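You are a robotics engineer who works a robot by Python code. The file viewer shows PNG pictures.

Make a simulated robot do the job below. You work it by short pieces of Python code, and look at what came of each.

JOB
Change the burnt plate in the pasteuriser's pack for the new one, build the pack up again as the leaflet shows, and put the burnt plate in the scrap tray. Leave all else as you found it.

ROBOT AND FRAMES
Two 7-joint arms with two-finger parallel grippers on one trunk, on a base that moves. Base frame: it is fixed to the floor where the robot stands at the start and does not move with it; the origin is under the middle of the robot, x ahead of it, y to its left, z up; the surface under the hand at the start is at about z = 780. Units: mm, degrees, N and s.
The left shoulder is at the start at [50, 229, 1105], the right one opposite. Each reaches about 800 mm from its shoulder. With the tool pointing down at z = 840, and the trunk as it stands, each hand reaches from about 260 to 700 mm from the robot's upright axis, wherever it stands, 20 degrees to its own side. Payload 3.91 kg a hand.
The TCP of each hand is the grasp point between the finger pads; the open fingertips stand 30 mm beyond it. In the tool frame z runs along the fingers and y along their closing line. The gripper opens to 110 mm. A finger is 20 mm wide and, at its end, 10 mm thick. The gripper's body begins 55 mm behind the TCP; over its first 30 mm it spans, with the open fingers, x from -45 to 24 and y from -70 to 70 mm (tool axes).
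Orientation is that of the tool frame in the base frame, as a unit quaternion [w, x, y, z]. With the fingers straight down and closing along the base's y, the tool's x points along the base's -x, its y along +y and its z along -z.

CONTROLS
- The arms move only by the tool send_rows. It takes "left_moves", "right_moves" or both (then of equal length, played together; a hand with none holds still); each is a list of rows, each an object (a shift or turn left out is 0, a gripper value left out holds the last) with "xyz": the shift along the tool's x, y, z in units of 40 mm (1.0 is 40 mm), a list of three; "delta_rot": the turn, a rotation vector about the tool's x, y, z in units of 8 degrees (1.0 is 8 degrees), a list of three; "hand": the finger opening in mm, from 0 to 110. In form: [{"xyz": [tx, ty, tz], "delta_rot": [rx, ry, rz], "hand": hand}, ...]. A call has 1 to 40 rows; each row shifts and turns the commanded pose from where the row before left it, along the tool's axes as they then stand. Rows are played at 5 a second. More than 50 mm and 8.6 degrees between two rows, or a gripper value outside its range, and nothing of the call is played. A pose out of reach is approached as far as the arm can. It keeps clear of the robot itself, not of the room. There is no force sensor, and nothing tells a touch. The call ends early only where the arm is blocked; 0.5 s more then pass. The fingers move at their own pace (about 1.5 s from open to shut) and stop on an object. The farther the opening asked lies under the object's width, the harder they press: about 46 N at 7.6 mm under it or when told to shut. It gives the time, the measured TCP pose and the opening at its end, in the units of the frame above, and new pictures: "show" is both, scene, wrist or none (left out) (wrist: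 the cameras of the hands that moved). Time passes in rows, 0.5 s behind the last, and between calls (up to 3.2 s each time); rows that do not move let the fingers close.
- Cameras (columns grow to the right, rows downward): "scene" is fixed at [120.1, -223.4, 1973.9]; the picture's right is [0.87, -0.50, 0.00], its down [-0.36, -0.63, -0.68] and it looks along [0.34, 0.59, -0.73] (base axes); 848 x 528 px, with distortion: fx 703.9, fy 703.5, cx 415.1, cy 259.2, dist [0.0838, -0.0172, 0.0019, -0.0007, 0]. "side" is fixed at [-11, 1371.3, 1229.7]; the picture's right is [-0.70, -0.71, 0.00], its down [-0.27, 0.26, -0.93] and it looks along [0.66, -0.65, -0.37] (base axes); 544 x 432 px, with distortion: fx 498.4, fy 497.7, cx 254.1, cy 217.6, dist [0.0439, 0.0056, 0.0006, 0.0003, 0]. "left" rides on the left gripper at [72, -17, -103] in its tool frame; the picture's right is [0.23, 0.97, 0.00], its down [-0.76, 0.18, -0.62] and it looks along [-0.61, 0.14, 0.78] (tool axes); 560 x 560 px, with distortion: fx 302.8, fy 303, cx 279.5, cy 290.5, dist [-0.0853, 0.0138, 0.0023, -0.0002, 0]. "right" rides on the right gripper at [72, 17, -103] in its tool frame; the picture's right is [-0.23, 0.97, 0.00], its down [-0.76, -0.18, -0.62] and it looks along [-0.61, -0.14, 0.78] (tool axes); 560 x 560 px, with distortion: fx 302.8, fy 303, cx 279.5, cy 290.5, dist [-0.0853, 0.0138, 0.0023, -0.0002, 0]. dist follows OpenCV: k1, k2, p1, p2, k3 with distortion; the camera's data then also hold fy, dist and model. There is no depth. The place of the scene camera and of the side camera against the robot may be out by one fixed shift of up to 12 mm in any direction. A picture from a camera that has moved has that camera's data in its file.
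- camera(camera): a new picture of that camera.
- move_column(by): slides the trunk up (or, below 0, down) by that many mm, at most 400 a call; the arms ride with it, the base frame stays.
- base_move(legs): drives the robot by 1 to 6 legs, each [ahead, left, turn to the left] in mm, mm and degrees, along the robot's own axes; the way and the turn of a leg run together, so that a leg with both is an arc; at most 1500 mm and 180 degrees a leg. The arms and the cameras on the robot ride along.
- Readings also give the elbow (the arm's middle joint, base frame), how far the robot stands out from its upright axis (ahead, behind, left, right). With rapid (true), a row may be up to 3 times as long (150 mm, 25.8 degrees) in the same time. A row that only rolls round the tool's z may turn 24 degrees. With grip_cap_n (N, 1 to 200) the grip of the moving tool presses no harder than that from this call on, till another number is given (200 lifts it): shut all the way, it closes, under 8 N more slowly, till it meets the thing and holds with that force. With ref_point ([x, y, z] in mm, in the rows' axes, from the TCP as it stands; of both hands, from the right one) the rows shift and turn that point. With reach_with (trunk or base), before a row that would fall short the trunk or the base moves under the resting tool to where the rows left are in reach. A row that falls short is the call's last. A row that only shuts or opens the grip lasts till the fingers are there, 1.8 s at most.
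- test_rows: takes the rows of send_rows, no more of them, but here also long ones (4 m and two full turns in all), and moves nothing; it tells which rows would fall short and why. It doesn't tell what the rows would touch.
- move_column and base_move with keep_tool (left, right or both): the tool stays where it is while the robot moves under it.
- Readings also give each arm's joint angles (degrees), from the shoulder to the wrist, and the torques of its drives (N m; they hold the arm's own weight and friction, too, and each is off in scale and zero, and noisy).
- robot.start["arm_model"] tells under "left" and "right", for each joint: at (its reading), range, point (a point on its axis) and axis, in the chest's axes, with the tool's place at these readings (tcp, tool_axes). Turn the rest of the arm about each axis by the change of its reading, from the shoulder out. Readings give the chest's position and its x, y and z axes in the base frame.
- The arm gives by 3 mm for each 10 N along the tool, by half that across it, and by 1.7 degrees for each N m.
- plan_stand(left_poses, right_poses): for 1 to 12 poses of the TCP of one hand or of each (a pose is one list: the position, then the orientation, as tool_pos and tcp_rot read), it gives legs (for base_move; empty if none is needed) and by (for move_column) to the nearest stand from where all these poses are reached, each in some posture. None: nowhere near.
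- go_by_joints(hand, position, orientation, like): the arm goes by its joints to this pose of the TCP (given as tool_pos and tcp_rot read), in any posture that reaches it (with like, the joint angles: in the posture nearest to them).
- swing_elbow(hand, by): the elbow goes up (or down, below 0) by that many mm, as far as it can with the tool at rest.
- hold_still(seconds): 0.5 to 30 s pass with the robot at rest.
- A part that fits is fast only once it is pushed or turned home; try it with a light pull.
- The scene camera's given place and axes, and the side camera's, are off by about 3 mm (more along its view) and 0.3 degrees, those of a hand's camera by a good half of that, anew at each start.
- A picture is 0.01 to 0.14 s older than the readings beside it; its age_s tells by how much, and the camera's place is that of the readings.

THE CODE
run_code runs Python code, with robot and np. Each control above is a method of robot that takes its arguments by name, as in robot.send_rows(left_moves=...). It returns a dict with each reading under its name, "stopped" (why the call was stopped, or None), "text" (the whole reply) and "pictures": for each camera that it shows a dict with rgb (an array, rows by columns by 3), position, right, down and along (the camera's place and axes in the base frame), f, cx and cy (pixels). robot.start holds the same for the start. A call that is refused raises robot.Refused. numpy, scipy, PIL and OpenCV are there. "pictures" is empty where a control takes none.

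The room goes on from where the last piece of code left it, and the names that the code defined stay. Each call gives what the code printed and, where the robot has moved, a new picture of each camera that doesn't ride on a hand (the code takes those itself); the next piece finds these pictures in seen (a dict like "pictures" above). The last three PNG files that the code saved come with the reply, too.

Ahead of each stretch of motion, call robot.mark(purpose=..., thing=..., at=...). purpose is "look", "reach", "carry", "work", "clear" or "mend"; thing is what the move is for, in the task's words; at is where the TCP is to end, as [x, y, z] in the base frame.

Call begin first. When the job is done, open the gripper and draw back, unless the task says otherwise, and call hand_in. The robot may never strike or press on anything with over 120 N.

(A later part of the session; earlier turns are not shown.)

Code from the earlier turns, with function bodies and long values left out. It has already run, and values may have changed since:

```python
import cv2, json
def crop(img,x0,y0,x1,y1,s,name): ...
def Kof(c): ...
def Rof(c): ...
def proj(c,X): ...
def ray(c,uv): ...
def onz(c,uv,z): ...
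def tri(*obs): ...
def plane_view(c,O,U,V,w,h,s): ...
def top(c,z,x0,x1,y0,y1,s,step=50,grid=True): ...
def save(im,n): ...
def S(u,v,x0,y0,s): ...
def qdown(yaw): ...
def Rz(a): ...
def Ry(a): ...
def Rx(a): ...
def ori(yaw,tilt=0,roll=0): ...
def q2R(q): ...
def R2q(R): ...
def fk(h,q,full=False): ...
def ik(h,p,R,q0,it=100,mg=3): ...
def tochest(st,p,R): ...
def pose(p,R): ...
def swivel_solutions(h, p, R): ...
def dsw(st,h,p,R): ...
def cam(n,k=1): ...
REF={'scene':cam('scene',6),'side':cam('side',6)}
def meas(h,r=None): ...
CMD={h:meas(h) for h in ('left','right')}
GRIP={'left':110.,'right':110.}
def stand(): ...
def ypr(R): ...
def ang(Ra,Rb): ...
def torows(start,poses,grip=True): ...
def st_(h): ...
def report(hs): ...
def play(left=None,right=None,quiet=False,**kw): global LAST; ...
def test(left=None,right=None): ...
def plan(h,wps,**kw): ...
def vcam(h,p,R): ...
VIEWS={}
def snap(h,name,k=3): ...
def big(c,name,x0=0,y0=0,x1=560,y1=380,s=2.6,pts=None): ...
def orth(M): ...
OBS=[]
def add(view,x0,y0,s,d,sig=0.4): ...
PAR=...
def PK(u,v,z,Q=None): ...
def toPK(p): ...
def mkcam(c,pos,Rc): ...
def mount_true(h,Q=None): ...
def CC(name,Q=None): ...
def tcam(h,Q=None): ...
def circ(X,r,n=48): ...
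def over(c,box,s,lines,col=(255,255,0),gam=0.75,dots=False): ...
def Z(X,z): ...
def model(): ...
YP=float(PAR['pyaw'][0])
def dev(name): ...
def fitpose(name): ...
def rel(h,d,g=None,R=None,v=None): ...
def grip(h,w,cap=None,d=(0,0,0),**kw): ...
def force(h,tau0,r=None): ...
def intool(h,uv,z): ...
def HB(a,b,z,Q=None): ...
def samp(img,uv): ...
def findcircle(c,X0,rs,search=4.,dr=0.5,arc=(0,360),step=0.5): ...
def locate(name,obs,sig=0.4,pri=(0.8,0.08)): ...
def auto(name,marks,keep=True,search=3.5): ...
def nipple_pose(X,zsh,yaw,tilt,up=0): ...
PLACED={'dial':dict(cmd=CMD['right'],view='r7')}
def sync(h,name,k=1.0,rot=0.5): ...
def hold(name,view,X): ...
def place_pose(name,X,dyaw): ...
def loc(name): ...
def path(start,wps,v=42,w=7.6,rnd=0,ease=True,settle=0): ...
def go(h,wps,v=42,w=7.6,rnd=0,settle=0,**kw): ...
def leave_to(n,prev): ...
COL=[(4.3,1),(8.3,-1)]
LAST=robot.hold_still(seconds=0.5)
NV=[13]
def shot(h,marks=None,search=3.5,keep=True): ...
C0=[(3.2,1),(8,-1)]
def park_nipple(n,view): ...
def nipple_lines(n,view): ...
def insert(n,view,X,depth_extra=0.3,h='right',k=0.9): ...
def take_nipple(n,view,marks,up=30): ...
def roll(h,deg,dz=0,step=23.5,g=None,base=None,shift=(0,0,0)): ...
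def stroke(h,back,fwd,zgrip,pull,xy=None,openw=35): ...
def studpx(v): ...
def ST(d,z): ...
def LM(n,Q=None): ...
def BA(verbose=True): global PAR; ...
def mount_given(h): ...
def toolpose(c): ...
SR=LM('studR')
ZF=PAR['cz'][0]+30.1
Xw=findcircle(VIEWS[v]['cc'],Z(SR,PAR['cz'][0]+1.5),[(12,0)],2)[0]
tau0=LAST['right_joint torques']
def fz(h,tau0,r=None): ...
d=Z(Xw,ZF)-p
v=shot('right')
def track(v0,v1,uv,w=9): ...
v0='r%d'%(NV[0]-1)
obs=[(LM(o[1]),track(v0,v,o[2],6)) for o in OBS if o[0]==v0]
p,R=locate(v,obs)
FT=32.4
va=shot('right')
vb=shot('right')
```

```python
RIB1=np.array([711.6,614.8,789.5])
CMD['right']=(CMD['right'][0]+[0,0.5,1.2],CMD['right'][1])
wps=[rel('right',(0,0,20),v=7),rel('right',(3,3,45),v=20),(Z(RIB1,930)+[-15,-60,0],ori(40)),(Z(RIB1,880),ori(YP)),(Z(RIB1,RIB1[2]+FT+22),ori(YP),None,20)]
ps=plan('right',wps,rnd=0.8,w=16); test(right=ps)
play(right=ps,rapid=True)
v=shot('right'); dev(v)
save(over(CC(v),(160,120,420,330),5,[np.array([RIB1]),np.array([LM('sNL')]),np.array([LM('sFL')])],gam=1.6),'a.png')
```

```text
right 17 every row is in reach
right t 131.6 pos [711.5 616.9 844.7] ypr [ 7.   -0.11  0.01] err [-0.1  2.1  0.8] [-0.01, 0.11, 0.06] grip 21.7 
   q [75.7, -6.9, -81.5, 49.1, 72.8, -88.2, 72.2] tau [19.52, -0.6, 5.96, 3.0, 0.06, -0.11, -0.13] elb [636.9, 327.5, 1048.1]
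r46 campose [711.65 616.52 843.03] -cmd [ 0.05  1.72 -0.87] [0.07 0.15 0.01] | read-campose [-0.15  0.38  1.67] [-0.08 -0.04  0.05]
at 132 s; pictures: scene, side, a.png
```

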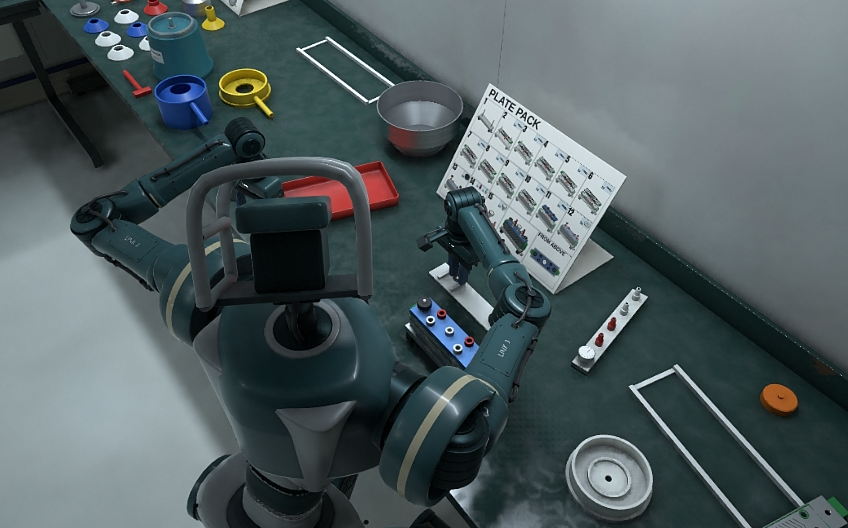

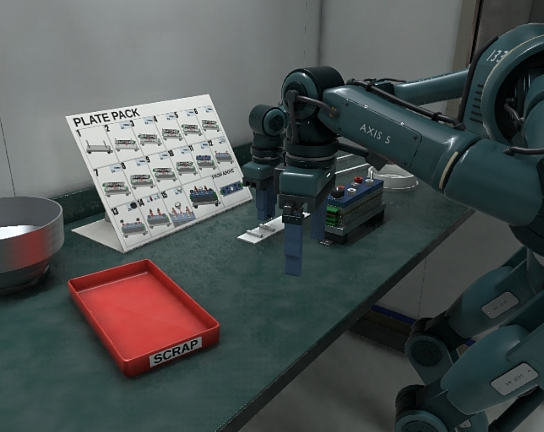

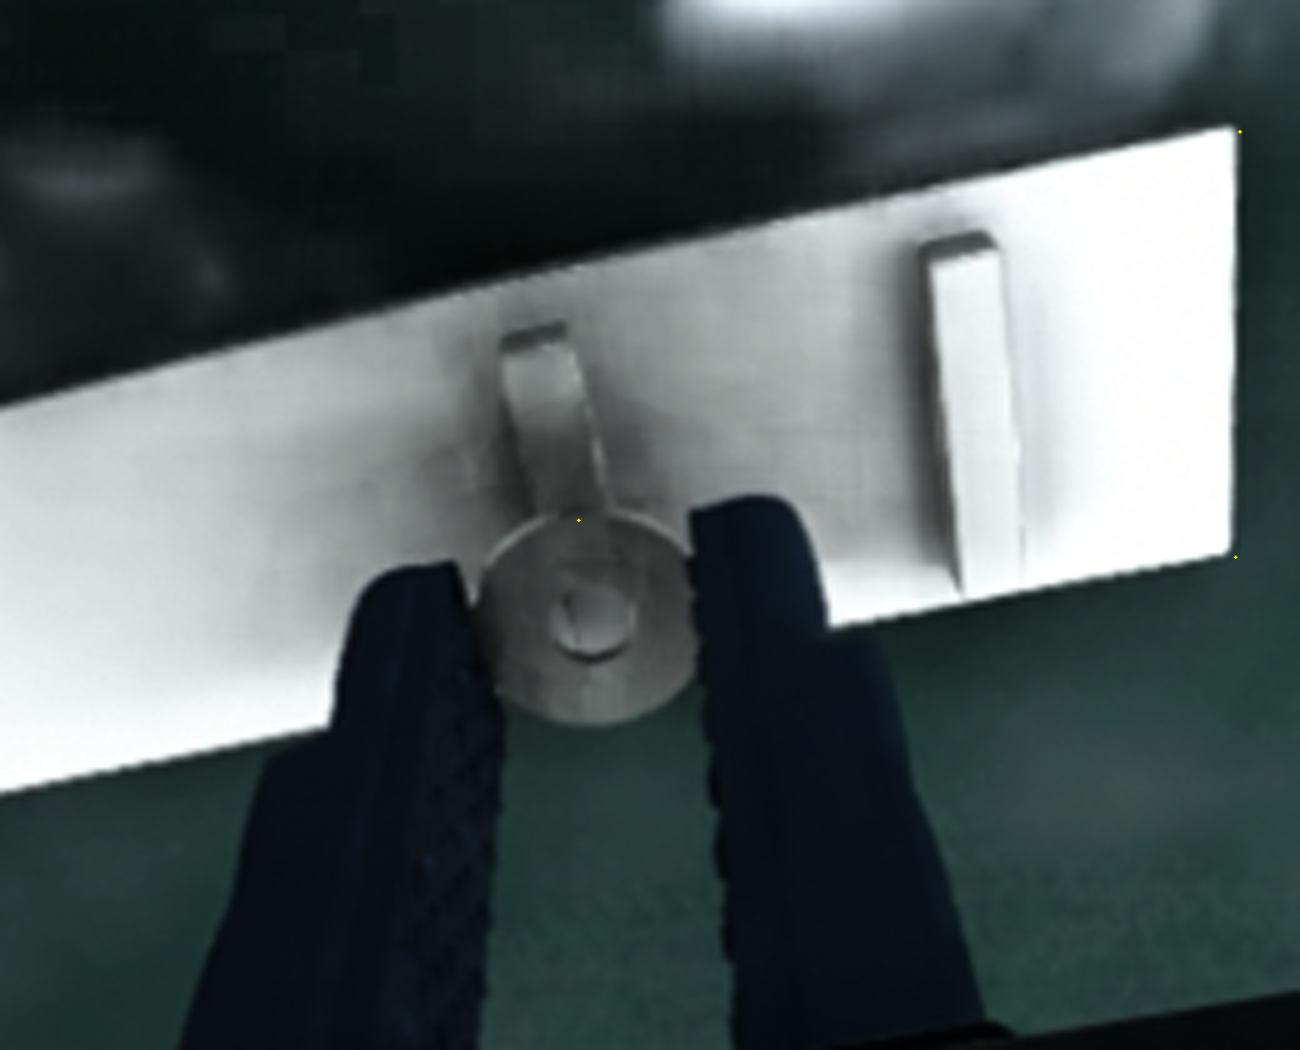

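```python
add(v,160,120,5,dict(sNL=(1237,125),sFL=(1230,552)),0.4); BA(False); p,R=loc(v); print(PAR['LsNL'],PAR['LsFL'],PAR['LsNR'],PAR['LsFR'])
c=VIEWS[v]['cc']; f=lambda uv,z:onz(c,S(*uv,160,120,5),z)
for z in(788,789,790): print(z,f((503,352),z),f((572,338),z),'base',f((501,337),783.5),f((564,323),783.5),'| rib2',f((932,262),z),f((998,250),z),'base',f((921,243),783.5),f((988,231),783.5))
print('washer in tool',intool('right',S(594,620,160,120,5),FT-2.5))
```

```text
r46 tool [711.9  616.69 843.88] [ 6.95 -0.14  0.09] shift [ 0.32 -0.02  0.02] -cmd [ 0.3   1.89 -0.02] res px [-0.1, 0.1, 0.1, -0.0]
[677.8  687.07 782.36] [726.98 692.39 783.44] [703.74 467.81 783.64] [752.74 473.68 784.26]
788 [692.57 609.12 788.  ] [691.86 616.62 788.  ] base [692.45 608.68 783.5 ] [691.65 615.7  783.5 ] | rib2 [687.55 654.65 788.  ] [686.92 661.47 788.  ] base [686.86 654.29 783.5 ] [686.23 661.36 783.5 ]
789 [692.23 609.22 789.  ] [691.51 616.67 789.  ] base [692.45 608.68 783.5 ] [691.65 615.7  783.5 ] | rib2 [687.24 654.47 789.  ] [686.61 661.24 789.  ] base [686.86 654.29 783.5 ] [686.23 661.36 783.5 ]
790 [691.88 609.32 790.  ] [691.17 616.73 790.  ] base [692.45 608.68 783.5 ] [691.65 615.7  783.5 ] | rib2 [686.92 654.28 790.  ] [686.29 661.02 790.  ] base [686.86 654.29 783.5 ] [686.23 661.36 783.5 ]
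washer in tool [ 0.21  0.19 29.9 ]
at 132 s; pictures: none, as the robot has not moved
```

```python
RIB1=np.array([711.9,615.2,788.5]); sync('right',v,0.8)
tau0=LAST['right_joint torques']
go('right',[(Z(RIB1,828),ori(YP)),(Z(RIB1,788.5+FT),ori(YP),None,3)],v=8); print('fz',fz('right',tau0))
va=shot('right'); print(toolpose(VIEWS[va])[0])
PLACED['washR']=dict(cmd=CMD['right'],read=meas('right'),view=va)
robot.mark(purpose='clear',thing='the right washer',at=list(CMD['right'][0]))
grip('right',33,quiet=True)
vb=shot('right')
save(np.hstack([over(VIEWS[k],(220,170,340,300),6,[],gam=1) for k in(va,vb)]),'a.png')
SR=LM('studR'); SL=LM('studL')
Y0L=-55
wps=[rel('right',(0,0,35),v=25),(Z(CMD['right'][0],925)+[-30,-10,0],ori(-15),40),(Z(SL,960)+[25,10,0],ori(Y0L),40),(Z(SL,942),ori(Y0L),40,20)]
ps=plan('right',wps,rnd=0.8,settle=1); test(right=ps)
q=np.array(LAST['right_joint angles'])
for p_,R_,g_ in ps: q,e=ik('right',*tochest(stand(),p_,R_),q)
print(q,e)
```

```text
right t 133.0 pos [712.9 614.3 822.4] ypr [ 7.11 -0.11  0.01] err [ 1.  -0.9  1.5] [-0.01, 0.11, 0.17] grip 21.7 
   q [73.7, -7.0, -82.1, 48.0, 71.5, -86.3, 71.3] tau [15.32, -0.94, 3.79, 2.36, 0.21, 0.4, -0.02] elb [633.4, 324.2, 1038.7]
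fz -8.555834968407739
[712.2  614.66 823.45]
right 14 every row is in reach
[  74.44    5.61  -71.85   98.31   76.35 -108.1   166.98] 0.04891797792268
at 134 s; pictures: scene, side, a.png
```

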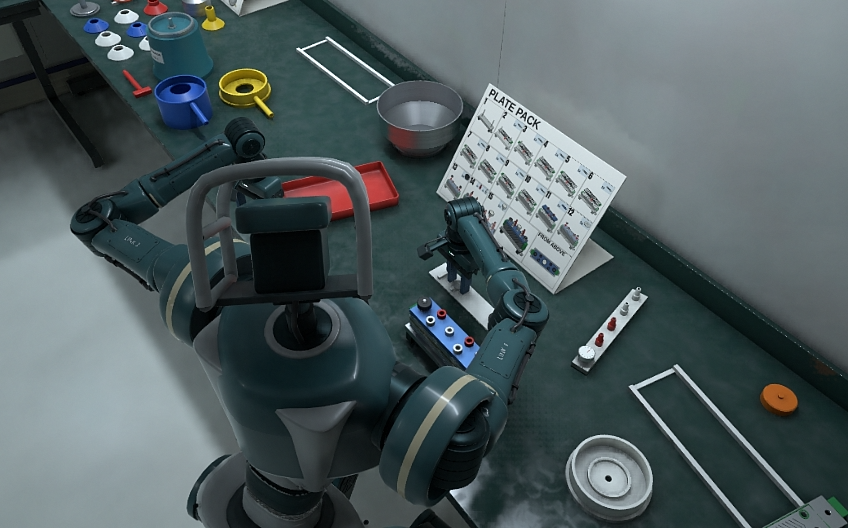

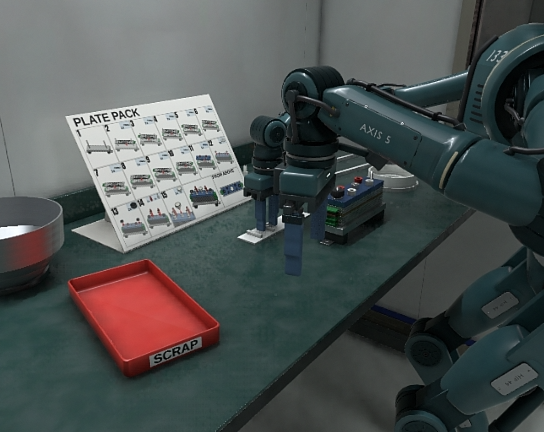

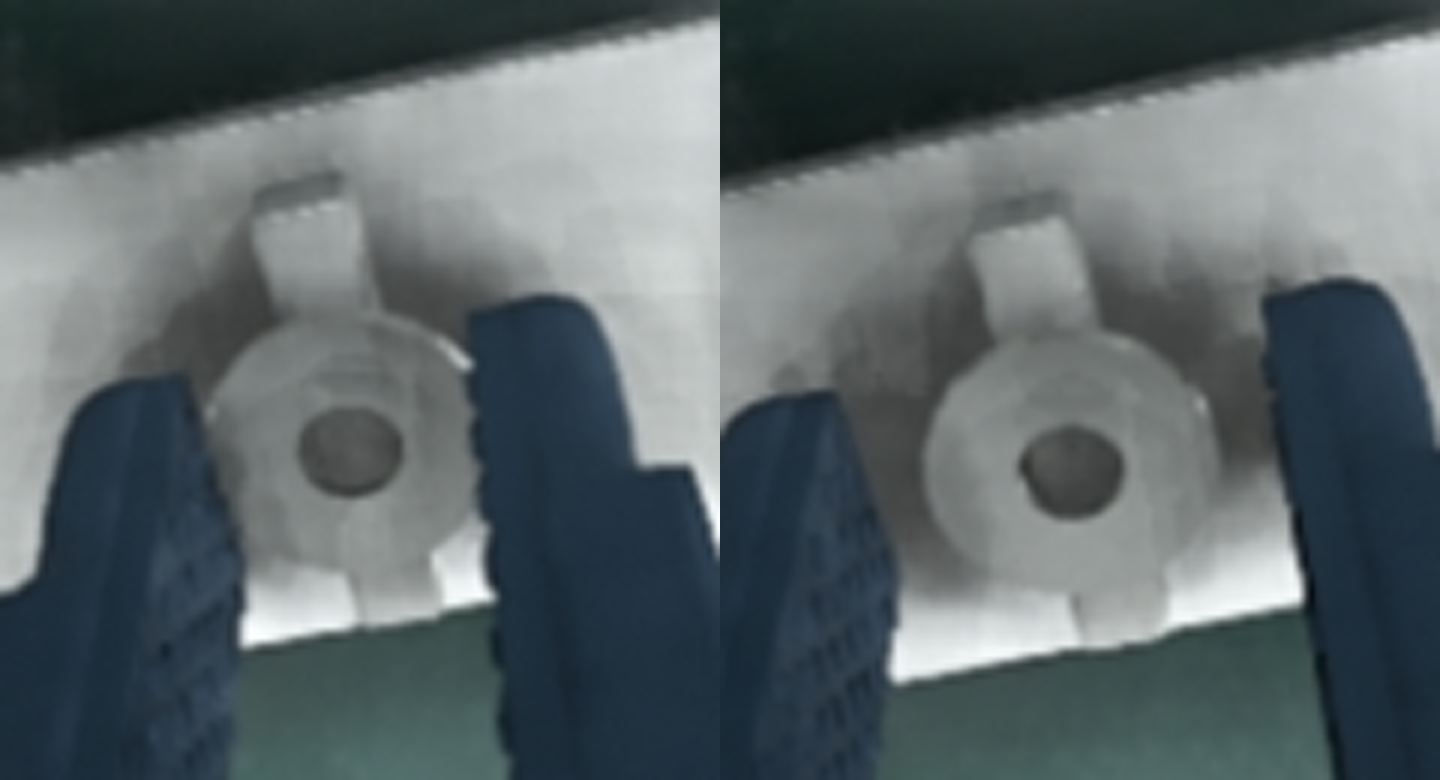

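```python
Y0L=-50
robot.mark(purpose='reach',thing='the left nut',at=list(Z(SL,913)))
go('right',[rel('right',(0,0,35),v=25),(Z(CMD['right'][0],925)+[-30,-10,0],ori(-15),40),(Z(SL,962)+[25,10,0],ori(Y0L),40),(Z(SL,944),ori(Y0L),40,20)],rnd=0.8,settle=1)
v=shot('right'); dev(v)
save(over(CC(v),(160,130,420,340),5,[circ(Z(SL,892),14,32),circ(SL,3,12)]+[np.array([LM(n)]) for n in('cNL','cFL','colwhL','colredL')],dots=True,gam=.7),'a.png')
```

```text
right t 136.8 pos [579.4 539.2 942.1] ypr [-50.05  -0.26   0.01] err [ 0.58  0.61 -1.9 ] [0.2, 0.16, -0.05] grip 39.5 
   q [82.1, 7.5, -78.4, 98.3, 83.8, -101.3, 163.3] tau [15.82, -0.74, 7.58, 1.05, 0.15, 0.05, -0.14] elb [677.5, 258.6, 1073.1]
r49 campose [579.97 537.28 943.02] -cmd [ 1.15 -1.31 -0.98] [ 0.12  0.12 -0.03] | read-campose [-0.57  1.92 -0.92] [ 0.08  0.03 -0.03]
at 137 s; pictures: scene, side, a.png
```

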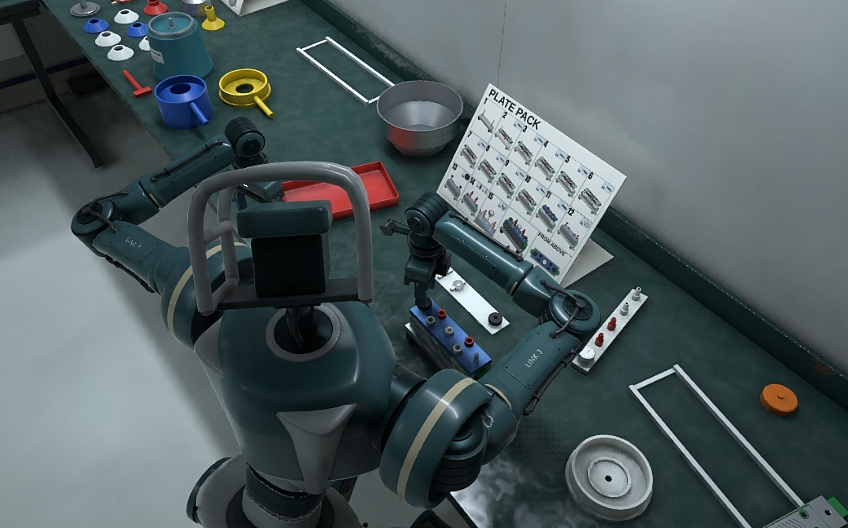

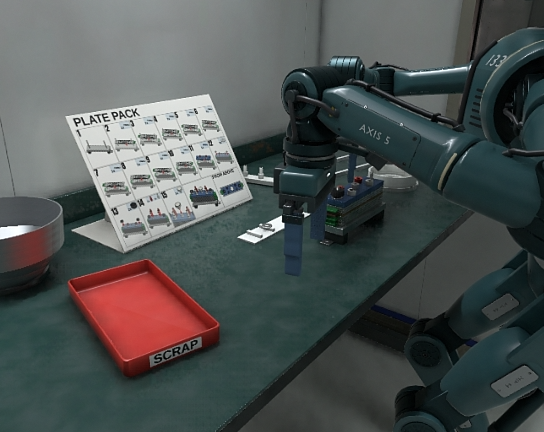

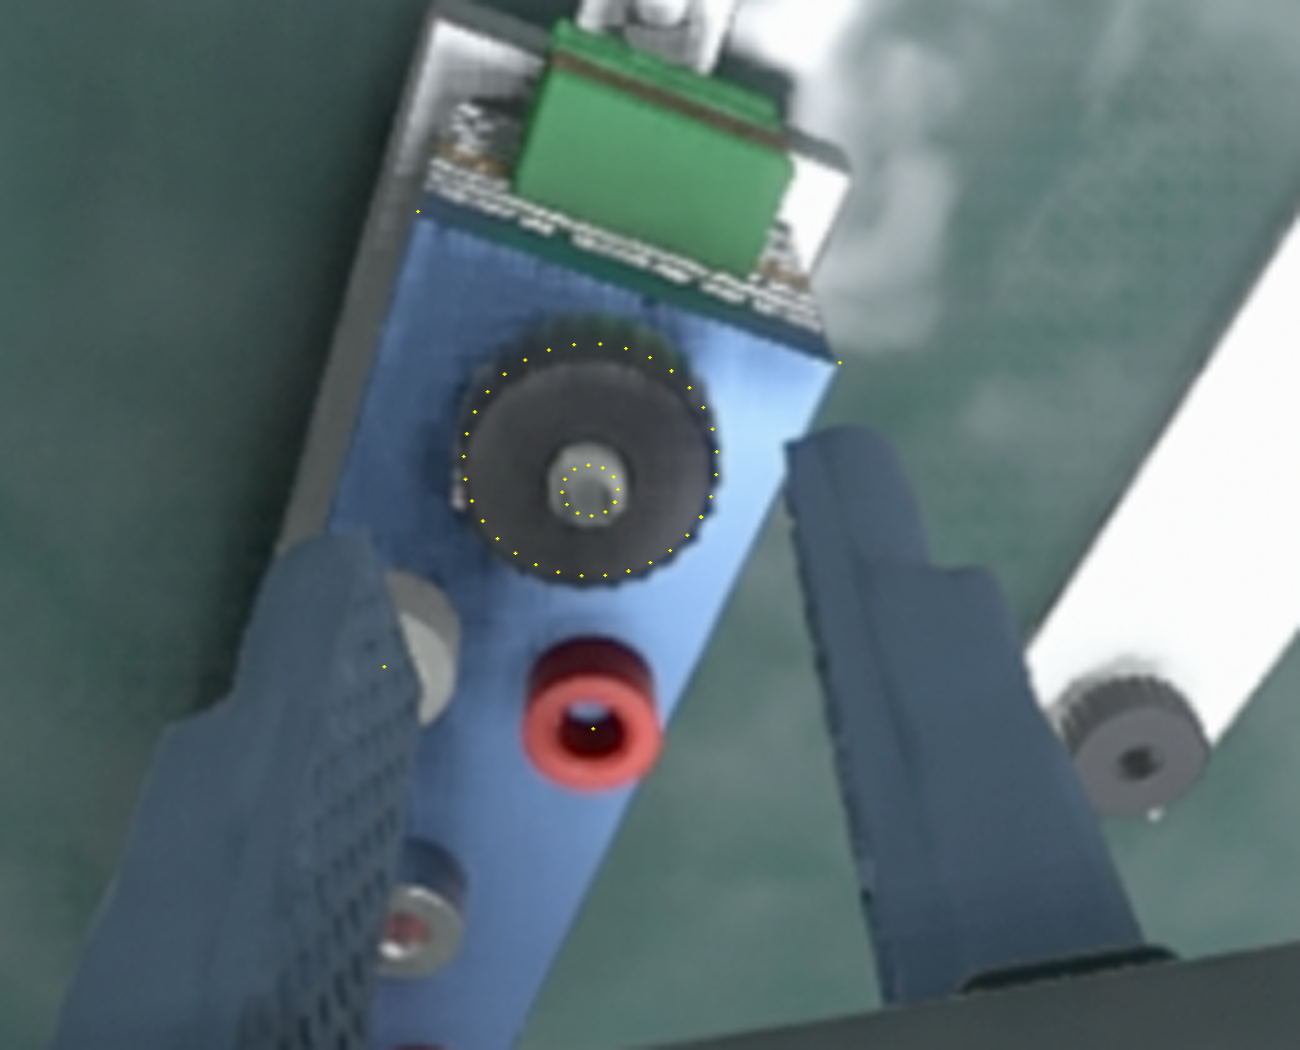

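```python
add(v,160,130,5,dict(studL=(588,497),cNL=(417,217),cFL=(840,365),colredL=(593,731)),0.4); loc(v); sync('right',v,0.85)
go('right',[(Z(SL,930),ori(Y0L),36),(Z(SL,912.5),ori(Y0L),36)],v=12,quiet=True)
grip('right',0,200); TAUL=np.array(LAST['right_joint torques'])
va=shot('right')
robot.mark(purpose='work',thing='the left nut',at=list(Z(SL,918)))
go('right',[(CMD['right'][0],ori(Y0L+3))])
first=[(CMD['right'][0]+[0,0,2.5],CMD['right'][1],GRIP['right'])]
play(right=first+roll('right',325,base=first[0])); TURN=328
print('fz',fz('right',TAUL))
v=shot('right'); ims=[studpx(va),studpx(v)]; zg=913.6
for k in range(3):
    play(right=stroke('right',-330,330,zg,3.0)); TURN+=330
    F=fz('right',TAUL); v=shot('right'); ims.append(studpx(v)); print('turned',TURN,'F',F,'z',LAST['right_tool_pos'][2],toolpose(VIEWS[v])[0][2],'cmd',CMD['right'][0][2]); zg+=1.15
    if F<2.0: break
save(np.hstack(ims),'a.png')
```

```text
r49 tool [579.78 537.76 942.79] [-50.05  -0.16  -0.02] shift [ 0.09 -0.48  0.23] -cmd [ 0.95 -0.83 -1.21] res px [0.2, -0.3, 0.0, -0.2, -0.2, 0.4, -0.1, 0.3]
right t 138.9 pos [577.5 539.7 913.6] ypr [-50.05  -0.26   0.01] err [-1.32  1.11  1.1 ] [0.2, 0.16, -0.05] grip 28.5 
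   q [79.3, 7.6, -80.8, 98.2, 80.7, -98.9, 163.0] tau [16.14, -0.38, 7.49, 1.58, 0.14, -0.01, -0.04] elb [676.7, 257.4, 1060.5]
right t 139.4 pos [577.5 539.7 913.6] ypr [-47.8   -0.31  -0.14] err [-1.32  1.11  1.1 ] [0.14, 0.32, -0.8] grip 28.5 
   q [79.4, 7.6, -80.9, 98.2, 80.7, -98.9, 160.8] tau [17.32, -0.41, 7.11, 1.68, 0.17, 0.11, -0.18] elb [677.2, 259.5, 1062.0]
right t 142.9 pos [578.6 538.4 913.4] ypr [-82.13  -0.     0.  ] err [-0.22 -0.19 -1.6 ] [0.0, 0.0, -0.13] grip 28.5 
   q [86.0, 8.2, -88.1, 98.2, 86.2, -91.9, -164.0] tau [18.27, -0.05, 8.73, 1.2, -0.01, 0.0, -0.1] elb [685.0, 255.3, 1097.0]
fz 5.132030551874748
right t 150.8 pos [579.5 538.6 915.5] ypr [-81.81  -0.     0.  ] err [ 0.68  0.01 -1.1 ] [0.0, 0.0, 0.19] grip 28.5 
   q [86.3, 8.2, -87.9, 98.1, 86.6, -92.0, -164.5] tau [18.63, -1.02, 8.86, 0.55, -0.18, 0.52, -0.17] elb [685.0, 255.3, 1097.0]
turned 658 F 5.916741588931314 z 915.5 915.8943587667402 cmd 916.6
right t 158.8 pos [578.9 538.9 916.6] ypr [-81.97   0.01   0.16] err [ 0.08  0.31 -1.15] [0.01, -0.16, 0.03] grip 28.5 
   q [87.2, 8.3, -87.6, 98.4, 87.4, -92.2, -164.0] tau [18.0, -0.16, 8.43, 0.45, 0.16, -0.18, -0.02] elb [681.8, 255.8, 1094.7]
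turned 988 F 4.236482539257765 z 916.6 916.5417835374982 cmd 917.75
right t 166.9 pos [578.7 538.5 917.7] ypr [-82.05   0.08  -0.09] err [-0.12 -0.09 -1.2 ] [-0.09, 0.08, -0.05] grip 28.5 
   q [86.4, 8.3, -87.7, 98.2, 86.9, -92.3, -164.2] tau [17.99, -0.33, 8.73, 0.88, -0.05, -0.17, -0.1] elb [680.7, 254.3, 1098.3]
turned 1318 F 4.70193667696148 z 917.7 918.6951111664661 cmd 918.9
at 167 s; pictures: scene, side, a.png
```

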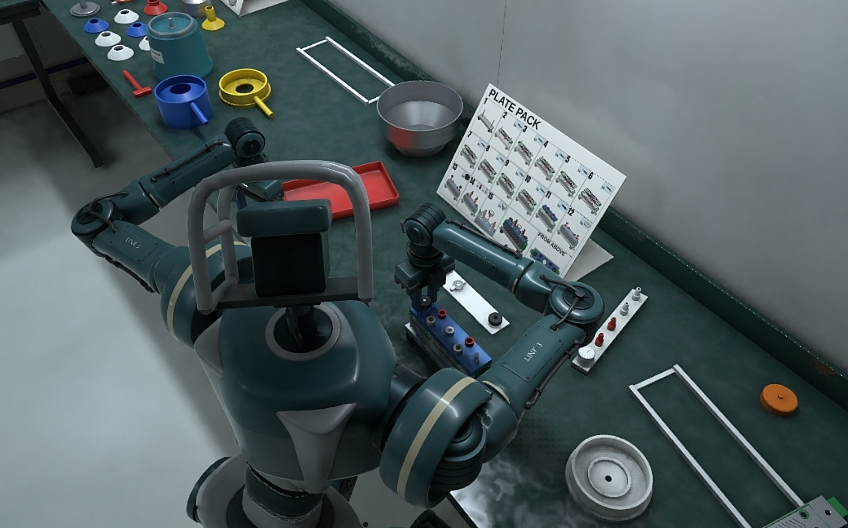

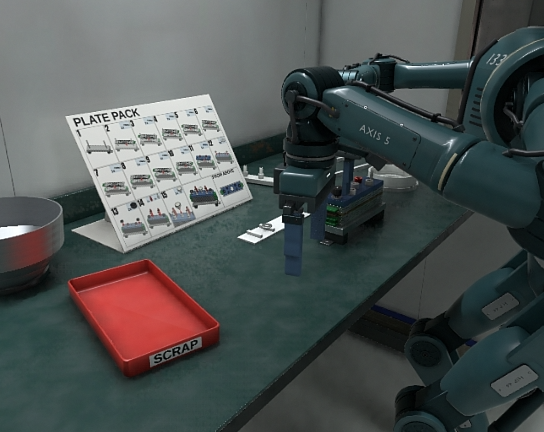

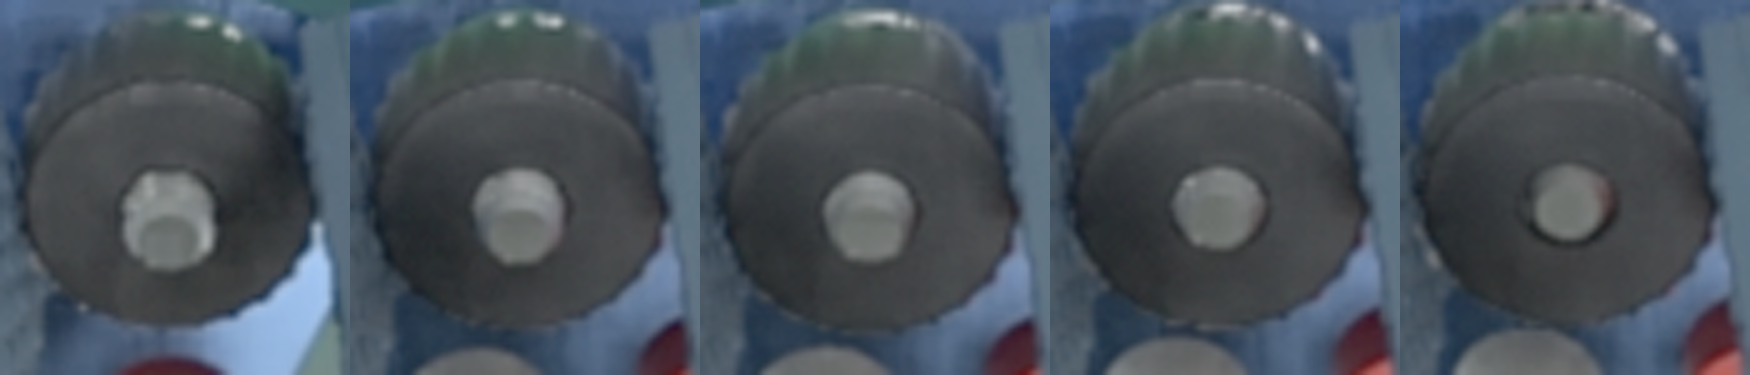

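```python
play(right=stroke('right',-330,320,zg-0.5,3.0)); F=fz('right',TAUL); print(F)
vn=shot('right')
A=(LM('sNR')+LM('sFR'))/2; B=(LM('sNL')+LM('sFL'))/2
NLp=ST(68,820)
robot.mark(purpose='carry',thing='the left nut',at=list(NLp))
go('right',[rel('right',(0,0,6))],v=4); F=fz('right',TAUL); print(F)
assert F<8
wps=[rel('right',(0,0,24),v=10),(Z(NLp,935)+[-40,0,0],ori(235)),(NLp+[0,0,50],ori(205)),(NLp+[0,0,5],ori(205),None,20)]
go('right',wps,rnd=0.8,w=8)
v=shot('right'); dev(v)
save(over(CC(v),(100,60,500,350),3,[np.array([LM(n)]) for n in('sNR','sFR','sNL','sFL')],gam=.9),'a.png')
```

```text
right t 175.0 pos [577.5 539.7 918.3] ypr [-91.94  -0.     0.16] err [-1.32  1.11 -1.25] [-0.0, -0.16, 0.06] grip 28.5 
   q [85.7, 8.2, -87.6, 98.3, 85.9, -92.5, -154.3] tau [15.96, 0.29, 7.98, 1.69, 0.23, 0.09, -0.08] elb [681.4, 256.6, 1097.2]
0.40355785080764256
right t 175.9 pos [577.5 538.8 926.4] ypr [-92.11  -0.17   0.16] err [-1.32  0.21  0.85] [0.16, -0.16, -0.11] grip 28.5 
   q [86.3, 8.1, -86.9, 98.4, 86.6, -93.1, -154.0] tau [17.1, -0.43, 7.49, 0.54, 0.15, -0.15, -0.08] elb [680.4, 257.0, 1102.1]
1.4157544123594232
right t 179.1 pos [720.  538.4 825. ] ypr [-154.82   -0.14   -0.09] err [-0.27  0.12  0.  ] [0.14, -0.09, 0.18] grip 28.5 
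   q [76.3, 10.6, -89.2, 71.8, 77.6, -84.0, -119.5] tau [19.77, -0.84, 6.87, 2.06, 0.15, 0.03, -0.01] elb [677.0, 241.2, 1051.6]
r56 campose [720.79 537.81 824.96] -cmd [ 0.53 -0.46 -0.04] [ 0.2  -0.17  0.21] | read-campose [-0.79  0.59  0.04] [-0.06  0.09 -0.02]
at 179 s; pictures: scene, side, a.png
```

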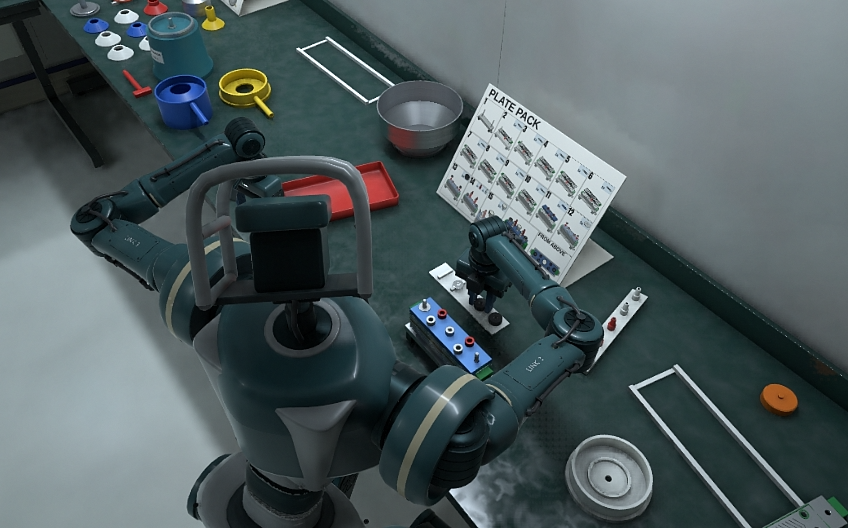

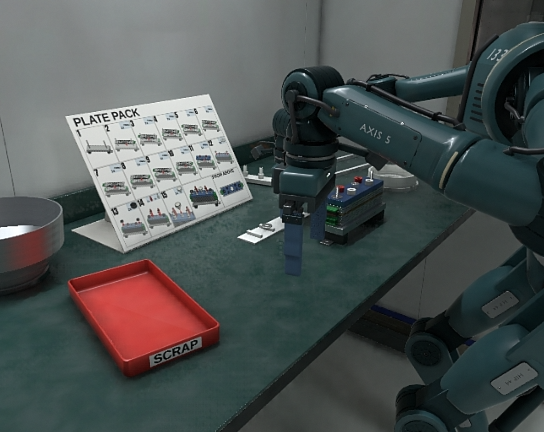

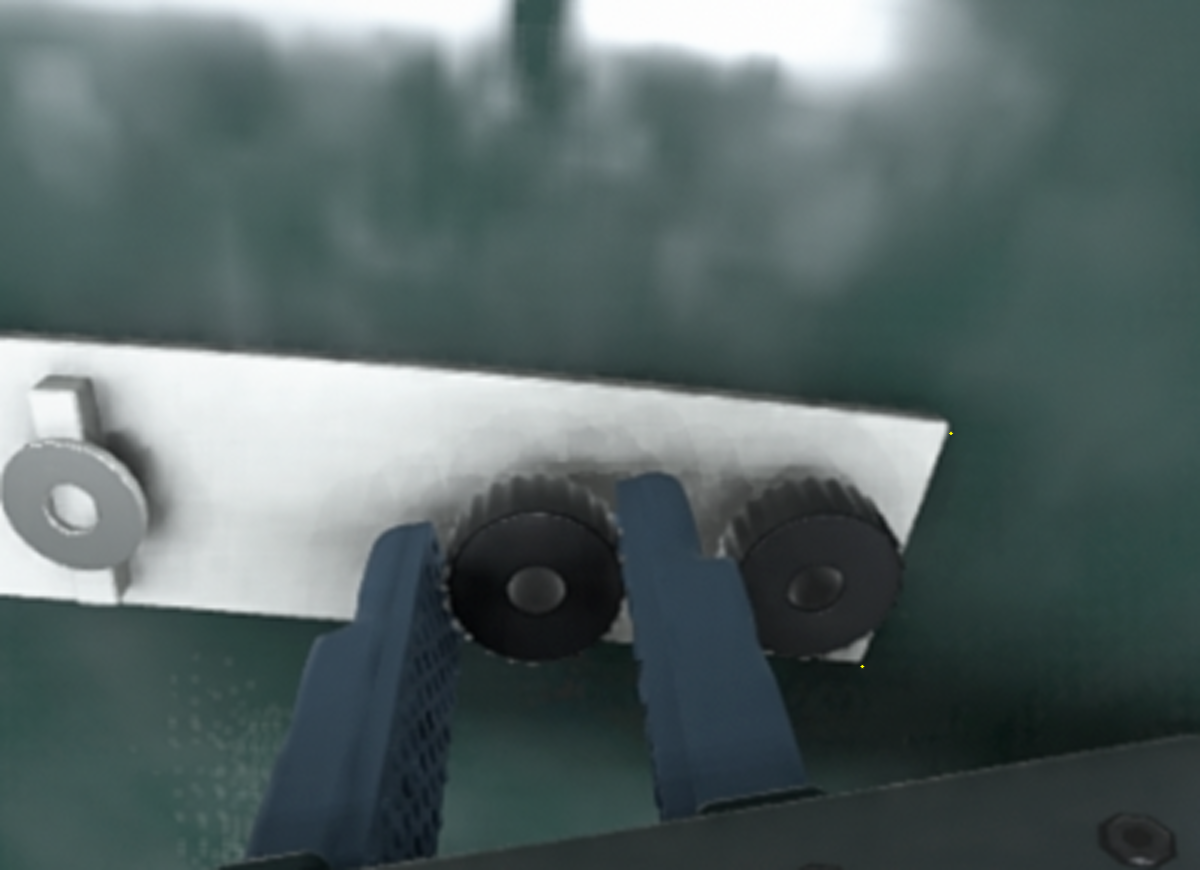

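```python
add(v,100,60,3,dict(sFR=(949,422),sNR=(861,662)),0.5)
tau0=LAST['right_joint torques']
go('right',[rel('right',(0,0,-5.3))],v=3); print(fz('right',tau0))
vv=shot('right'); print(toolpose(VIEWS[vv])[0])
PLACED['nutL']=dict(cmd=CMD['right'],read=meas('right'),view=vv)
robot.mark(purpose='clear',thing='the left nut',at=list(CMD['right'][0]))
grip('right',35,quiet=True)
YW=YP+90
robot.mark(purpose='reach',thing='the left washer',at=list(Z(SL,907)))
go('right',[rel('right',(0,0,35),v=25),(Z(CMD['right'][0],930)+[-30,0,0],ori(165)),(Z(SL,958)+[20,0,0],ori(YW),33),(Z(SL,936),ori(YW),33,20)],rnd=0.8,settle=1,w=12,rapid=True)
v=shot('right',{'colwhL':COL,'colredL':COL,'col0':C0})
save(over(VIEWS[v]['cc'],(200,100,380,300),6,[circ(Z(SL,877.),12,32),circ(SL,3,12)]+[np.array([LM(n)]) for n in('cNL','cFL','colwhL','colredL')],dots=True),'a.png')
```

```text
right t 180.0 pos [720.  536.5 819. ] ypr [-154.82   -0.16   -0.2 ] err [-0.27 -1.78 -0.7 ] [0.25, -0.06, 0.18] grip 28.5 
   q [75.8, 10.4, -89.4, 71.3, 77.3, -83.5, -119.7] tau [18.67, -0.48, 7.08, 1.78, 0.14, -0.11, -0.08] elb [678.9, 243.7, 1047.5]
-1.5975794295823107
[722.12 537.08 820.96]
right t 183.8 pos [577.7 538.7 935.8] ypr [96.65  0.09  0.08] err [-1.12  0.11 -0.2 ] [0.08, 0.09, -0.29] grip 33.2 
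   q [83.8, 7.8, -81.8, 98.3, 85.0, -98.0, 17.0] tau [15.78, 0.09, 7.4, 1.63, 0.1, -0.03, -0.04] elb [679.8, 255.6, 1084.7]
  colwhL [ 0.7 -0.3  0. ] 3.07
  colredL [1.6 0.2 0. ] 2.29
  col0 [ 0.9 -1.5  0. ] 3.0
r58 tool [578.04 539.6  932.63] [96.77  0.05  0.07] shift [-0.16  1.01 -3.4 ] -cmd [-0.79  1.01 -3.37] res px [0.1, -0.0, 0.4, -0.9, -0.4, 0.7]
at 184 s; pictures: scene, side, a.png
```

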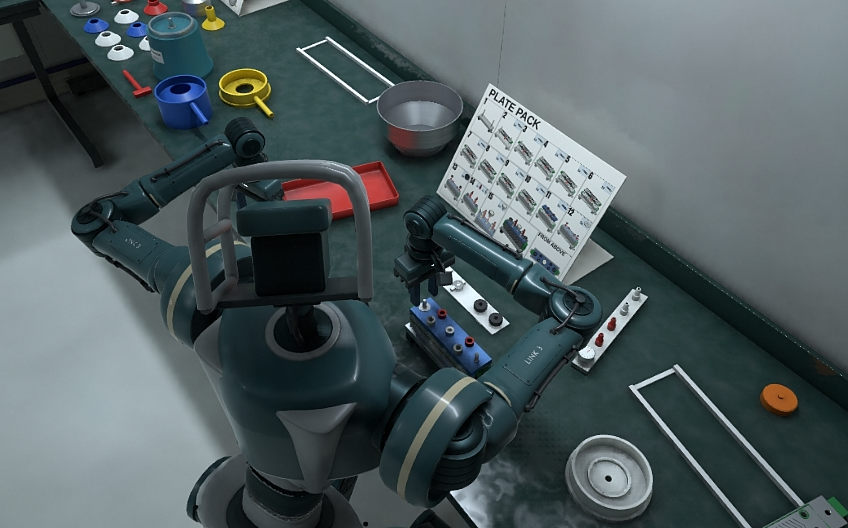

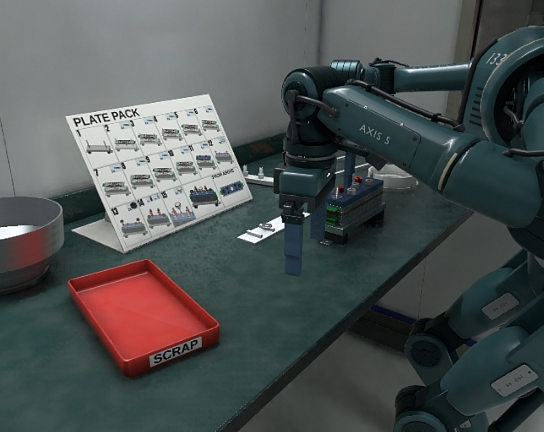

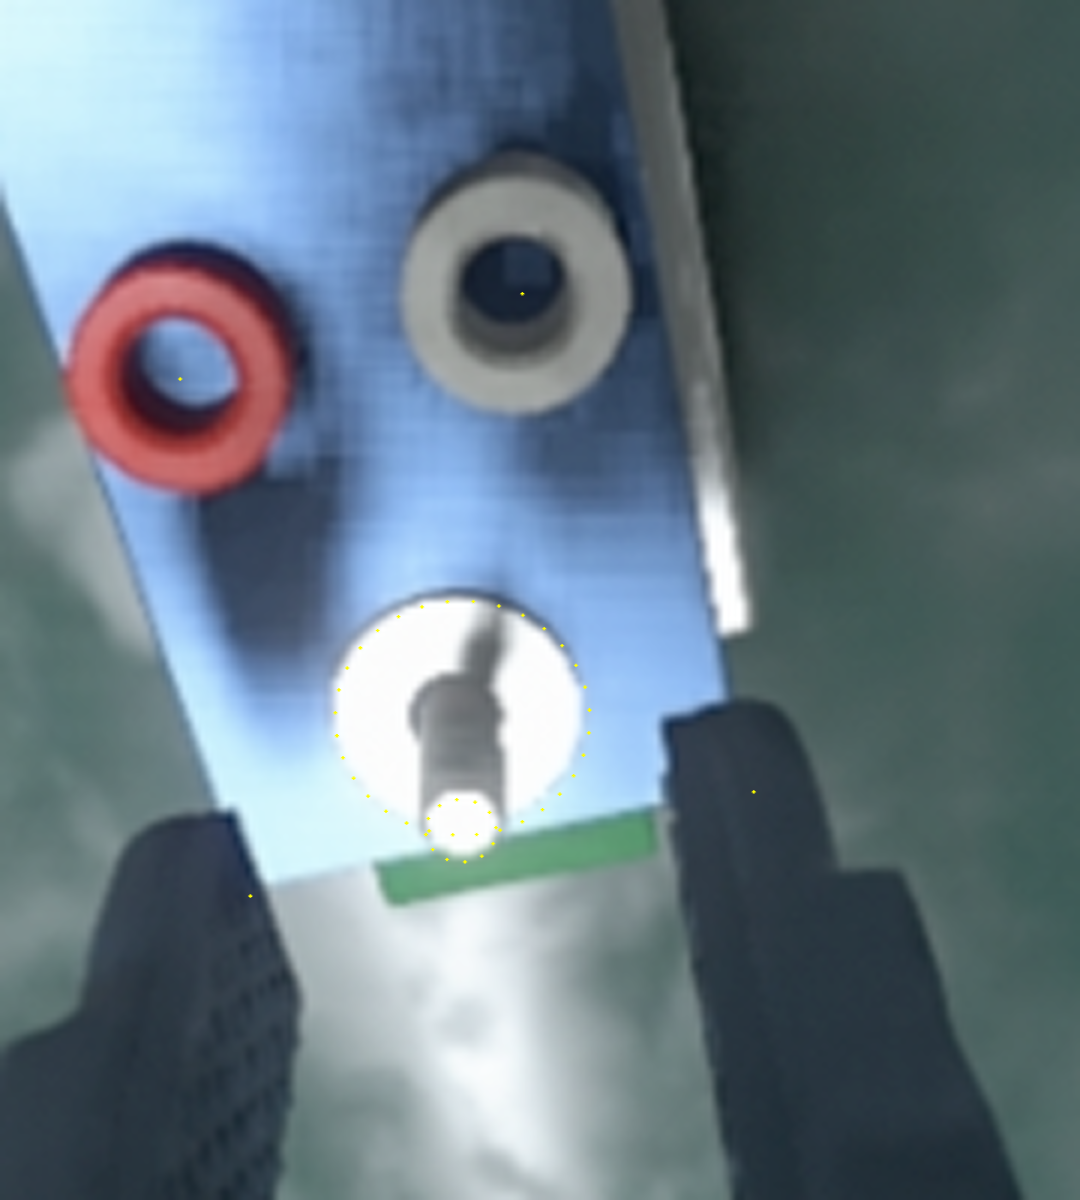

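```python
cs=cam('side',5); cs2=cam('scene',5)
save(np.hstack([over(k,(315,165,392,250),9,[]) for k in(REF['side'],cs)]),'a.png')
save(np.hstack([over(k,(400,290,500,410),7,[]) for k in(REF['scene'],cs2)]),'b.png')
save(over(VIEWS[v]['cc'],(150,0,380,200),5,[circ(LM('col0'),8,24),circ(LM('col0'),3.2,12)]+[circ(LM(n),8.5,24) for n in('colwhL','colredL')]+[np.array([PK(u,s*25.9,874.4) for u in range(-20,90,5)]) for s in(-1,1)],dots=True),'c.png')
```

```text
at 184 s; pictures: a.png, b.png, c.png
```

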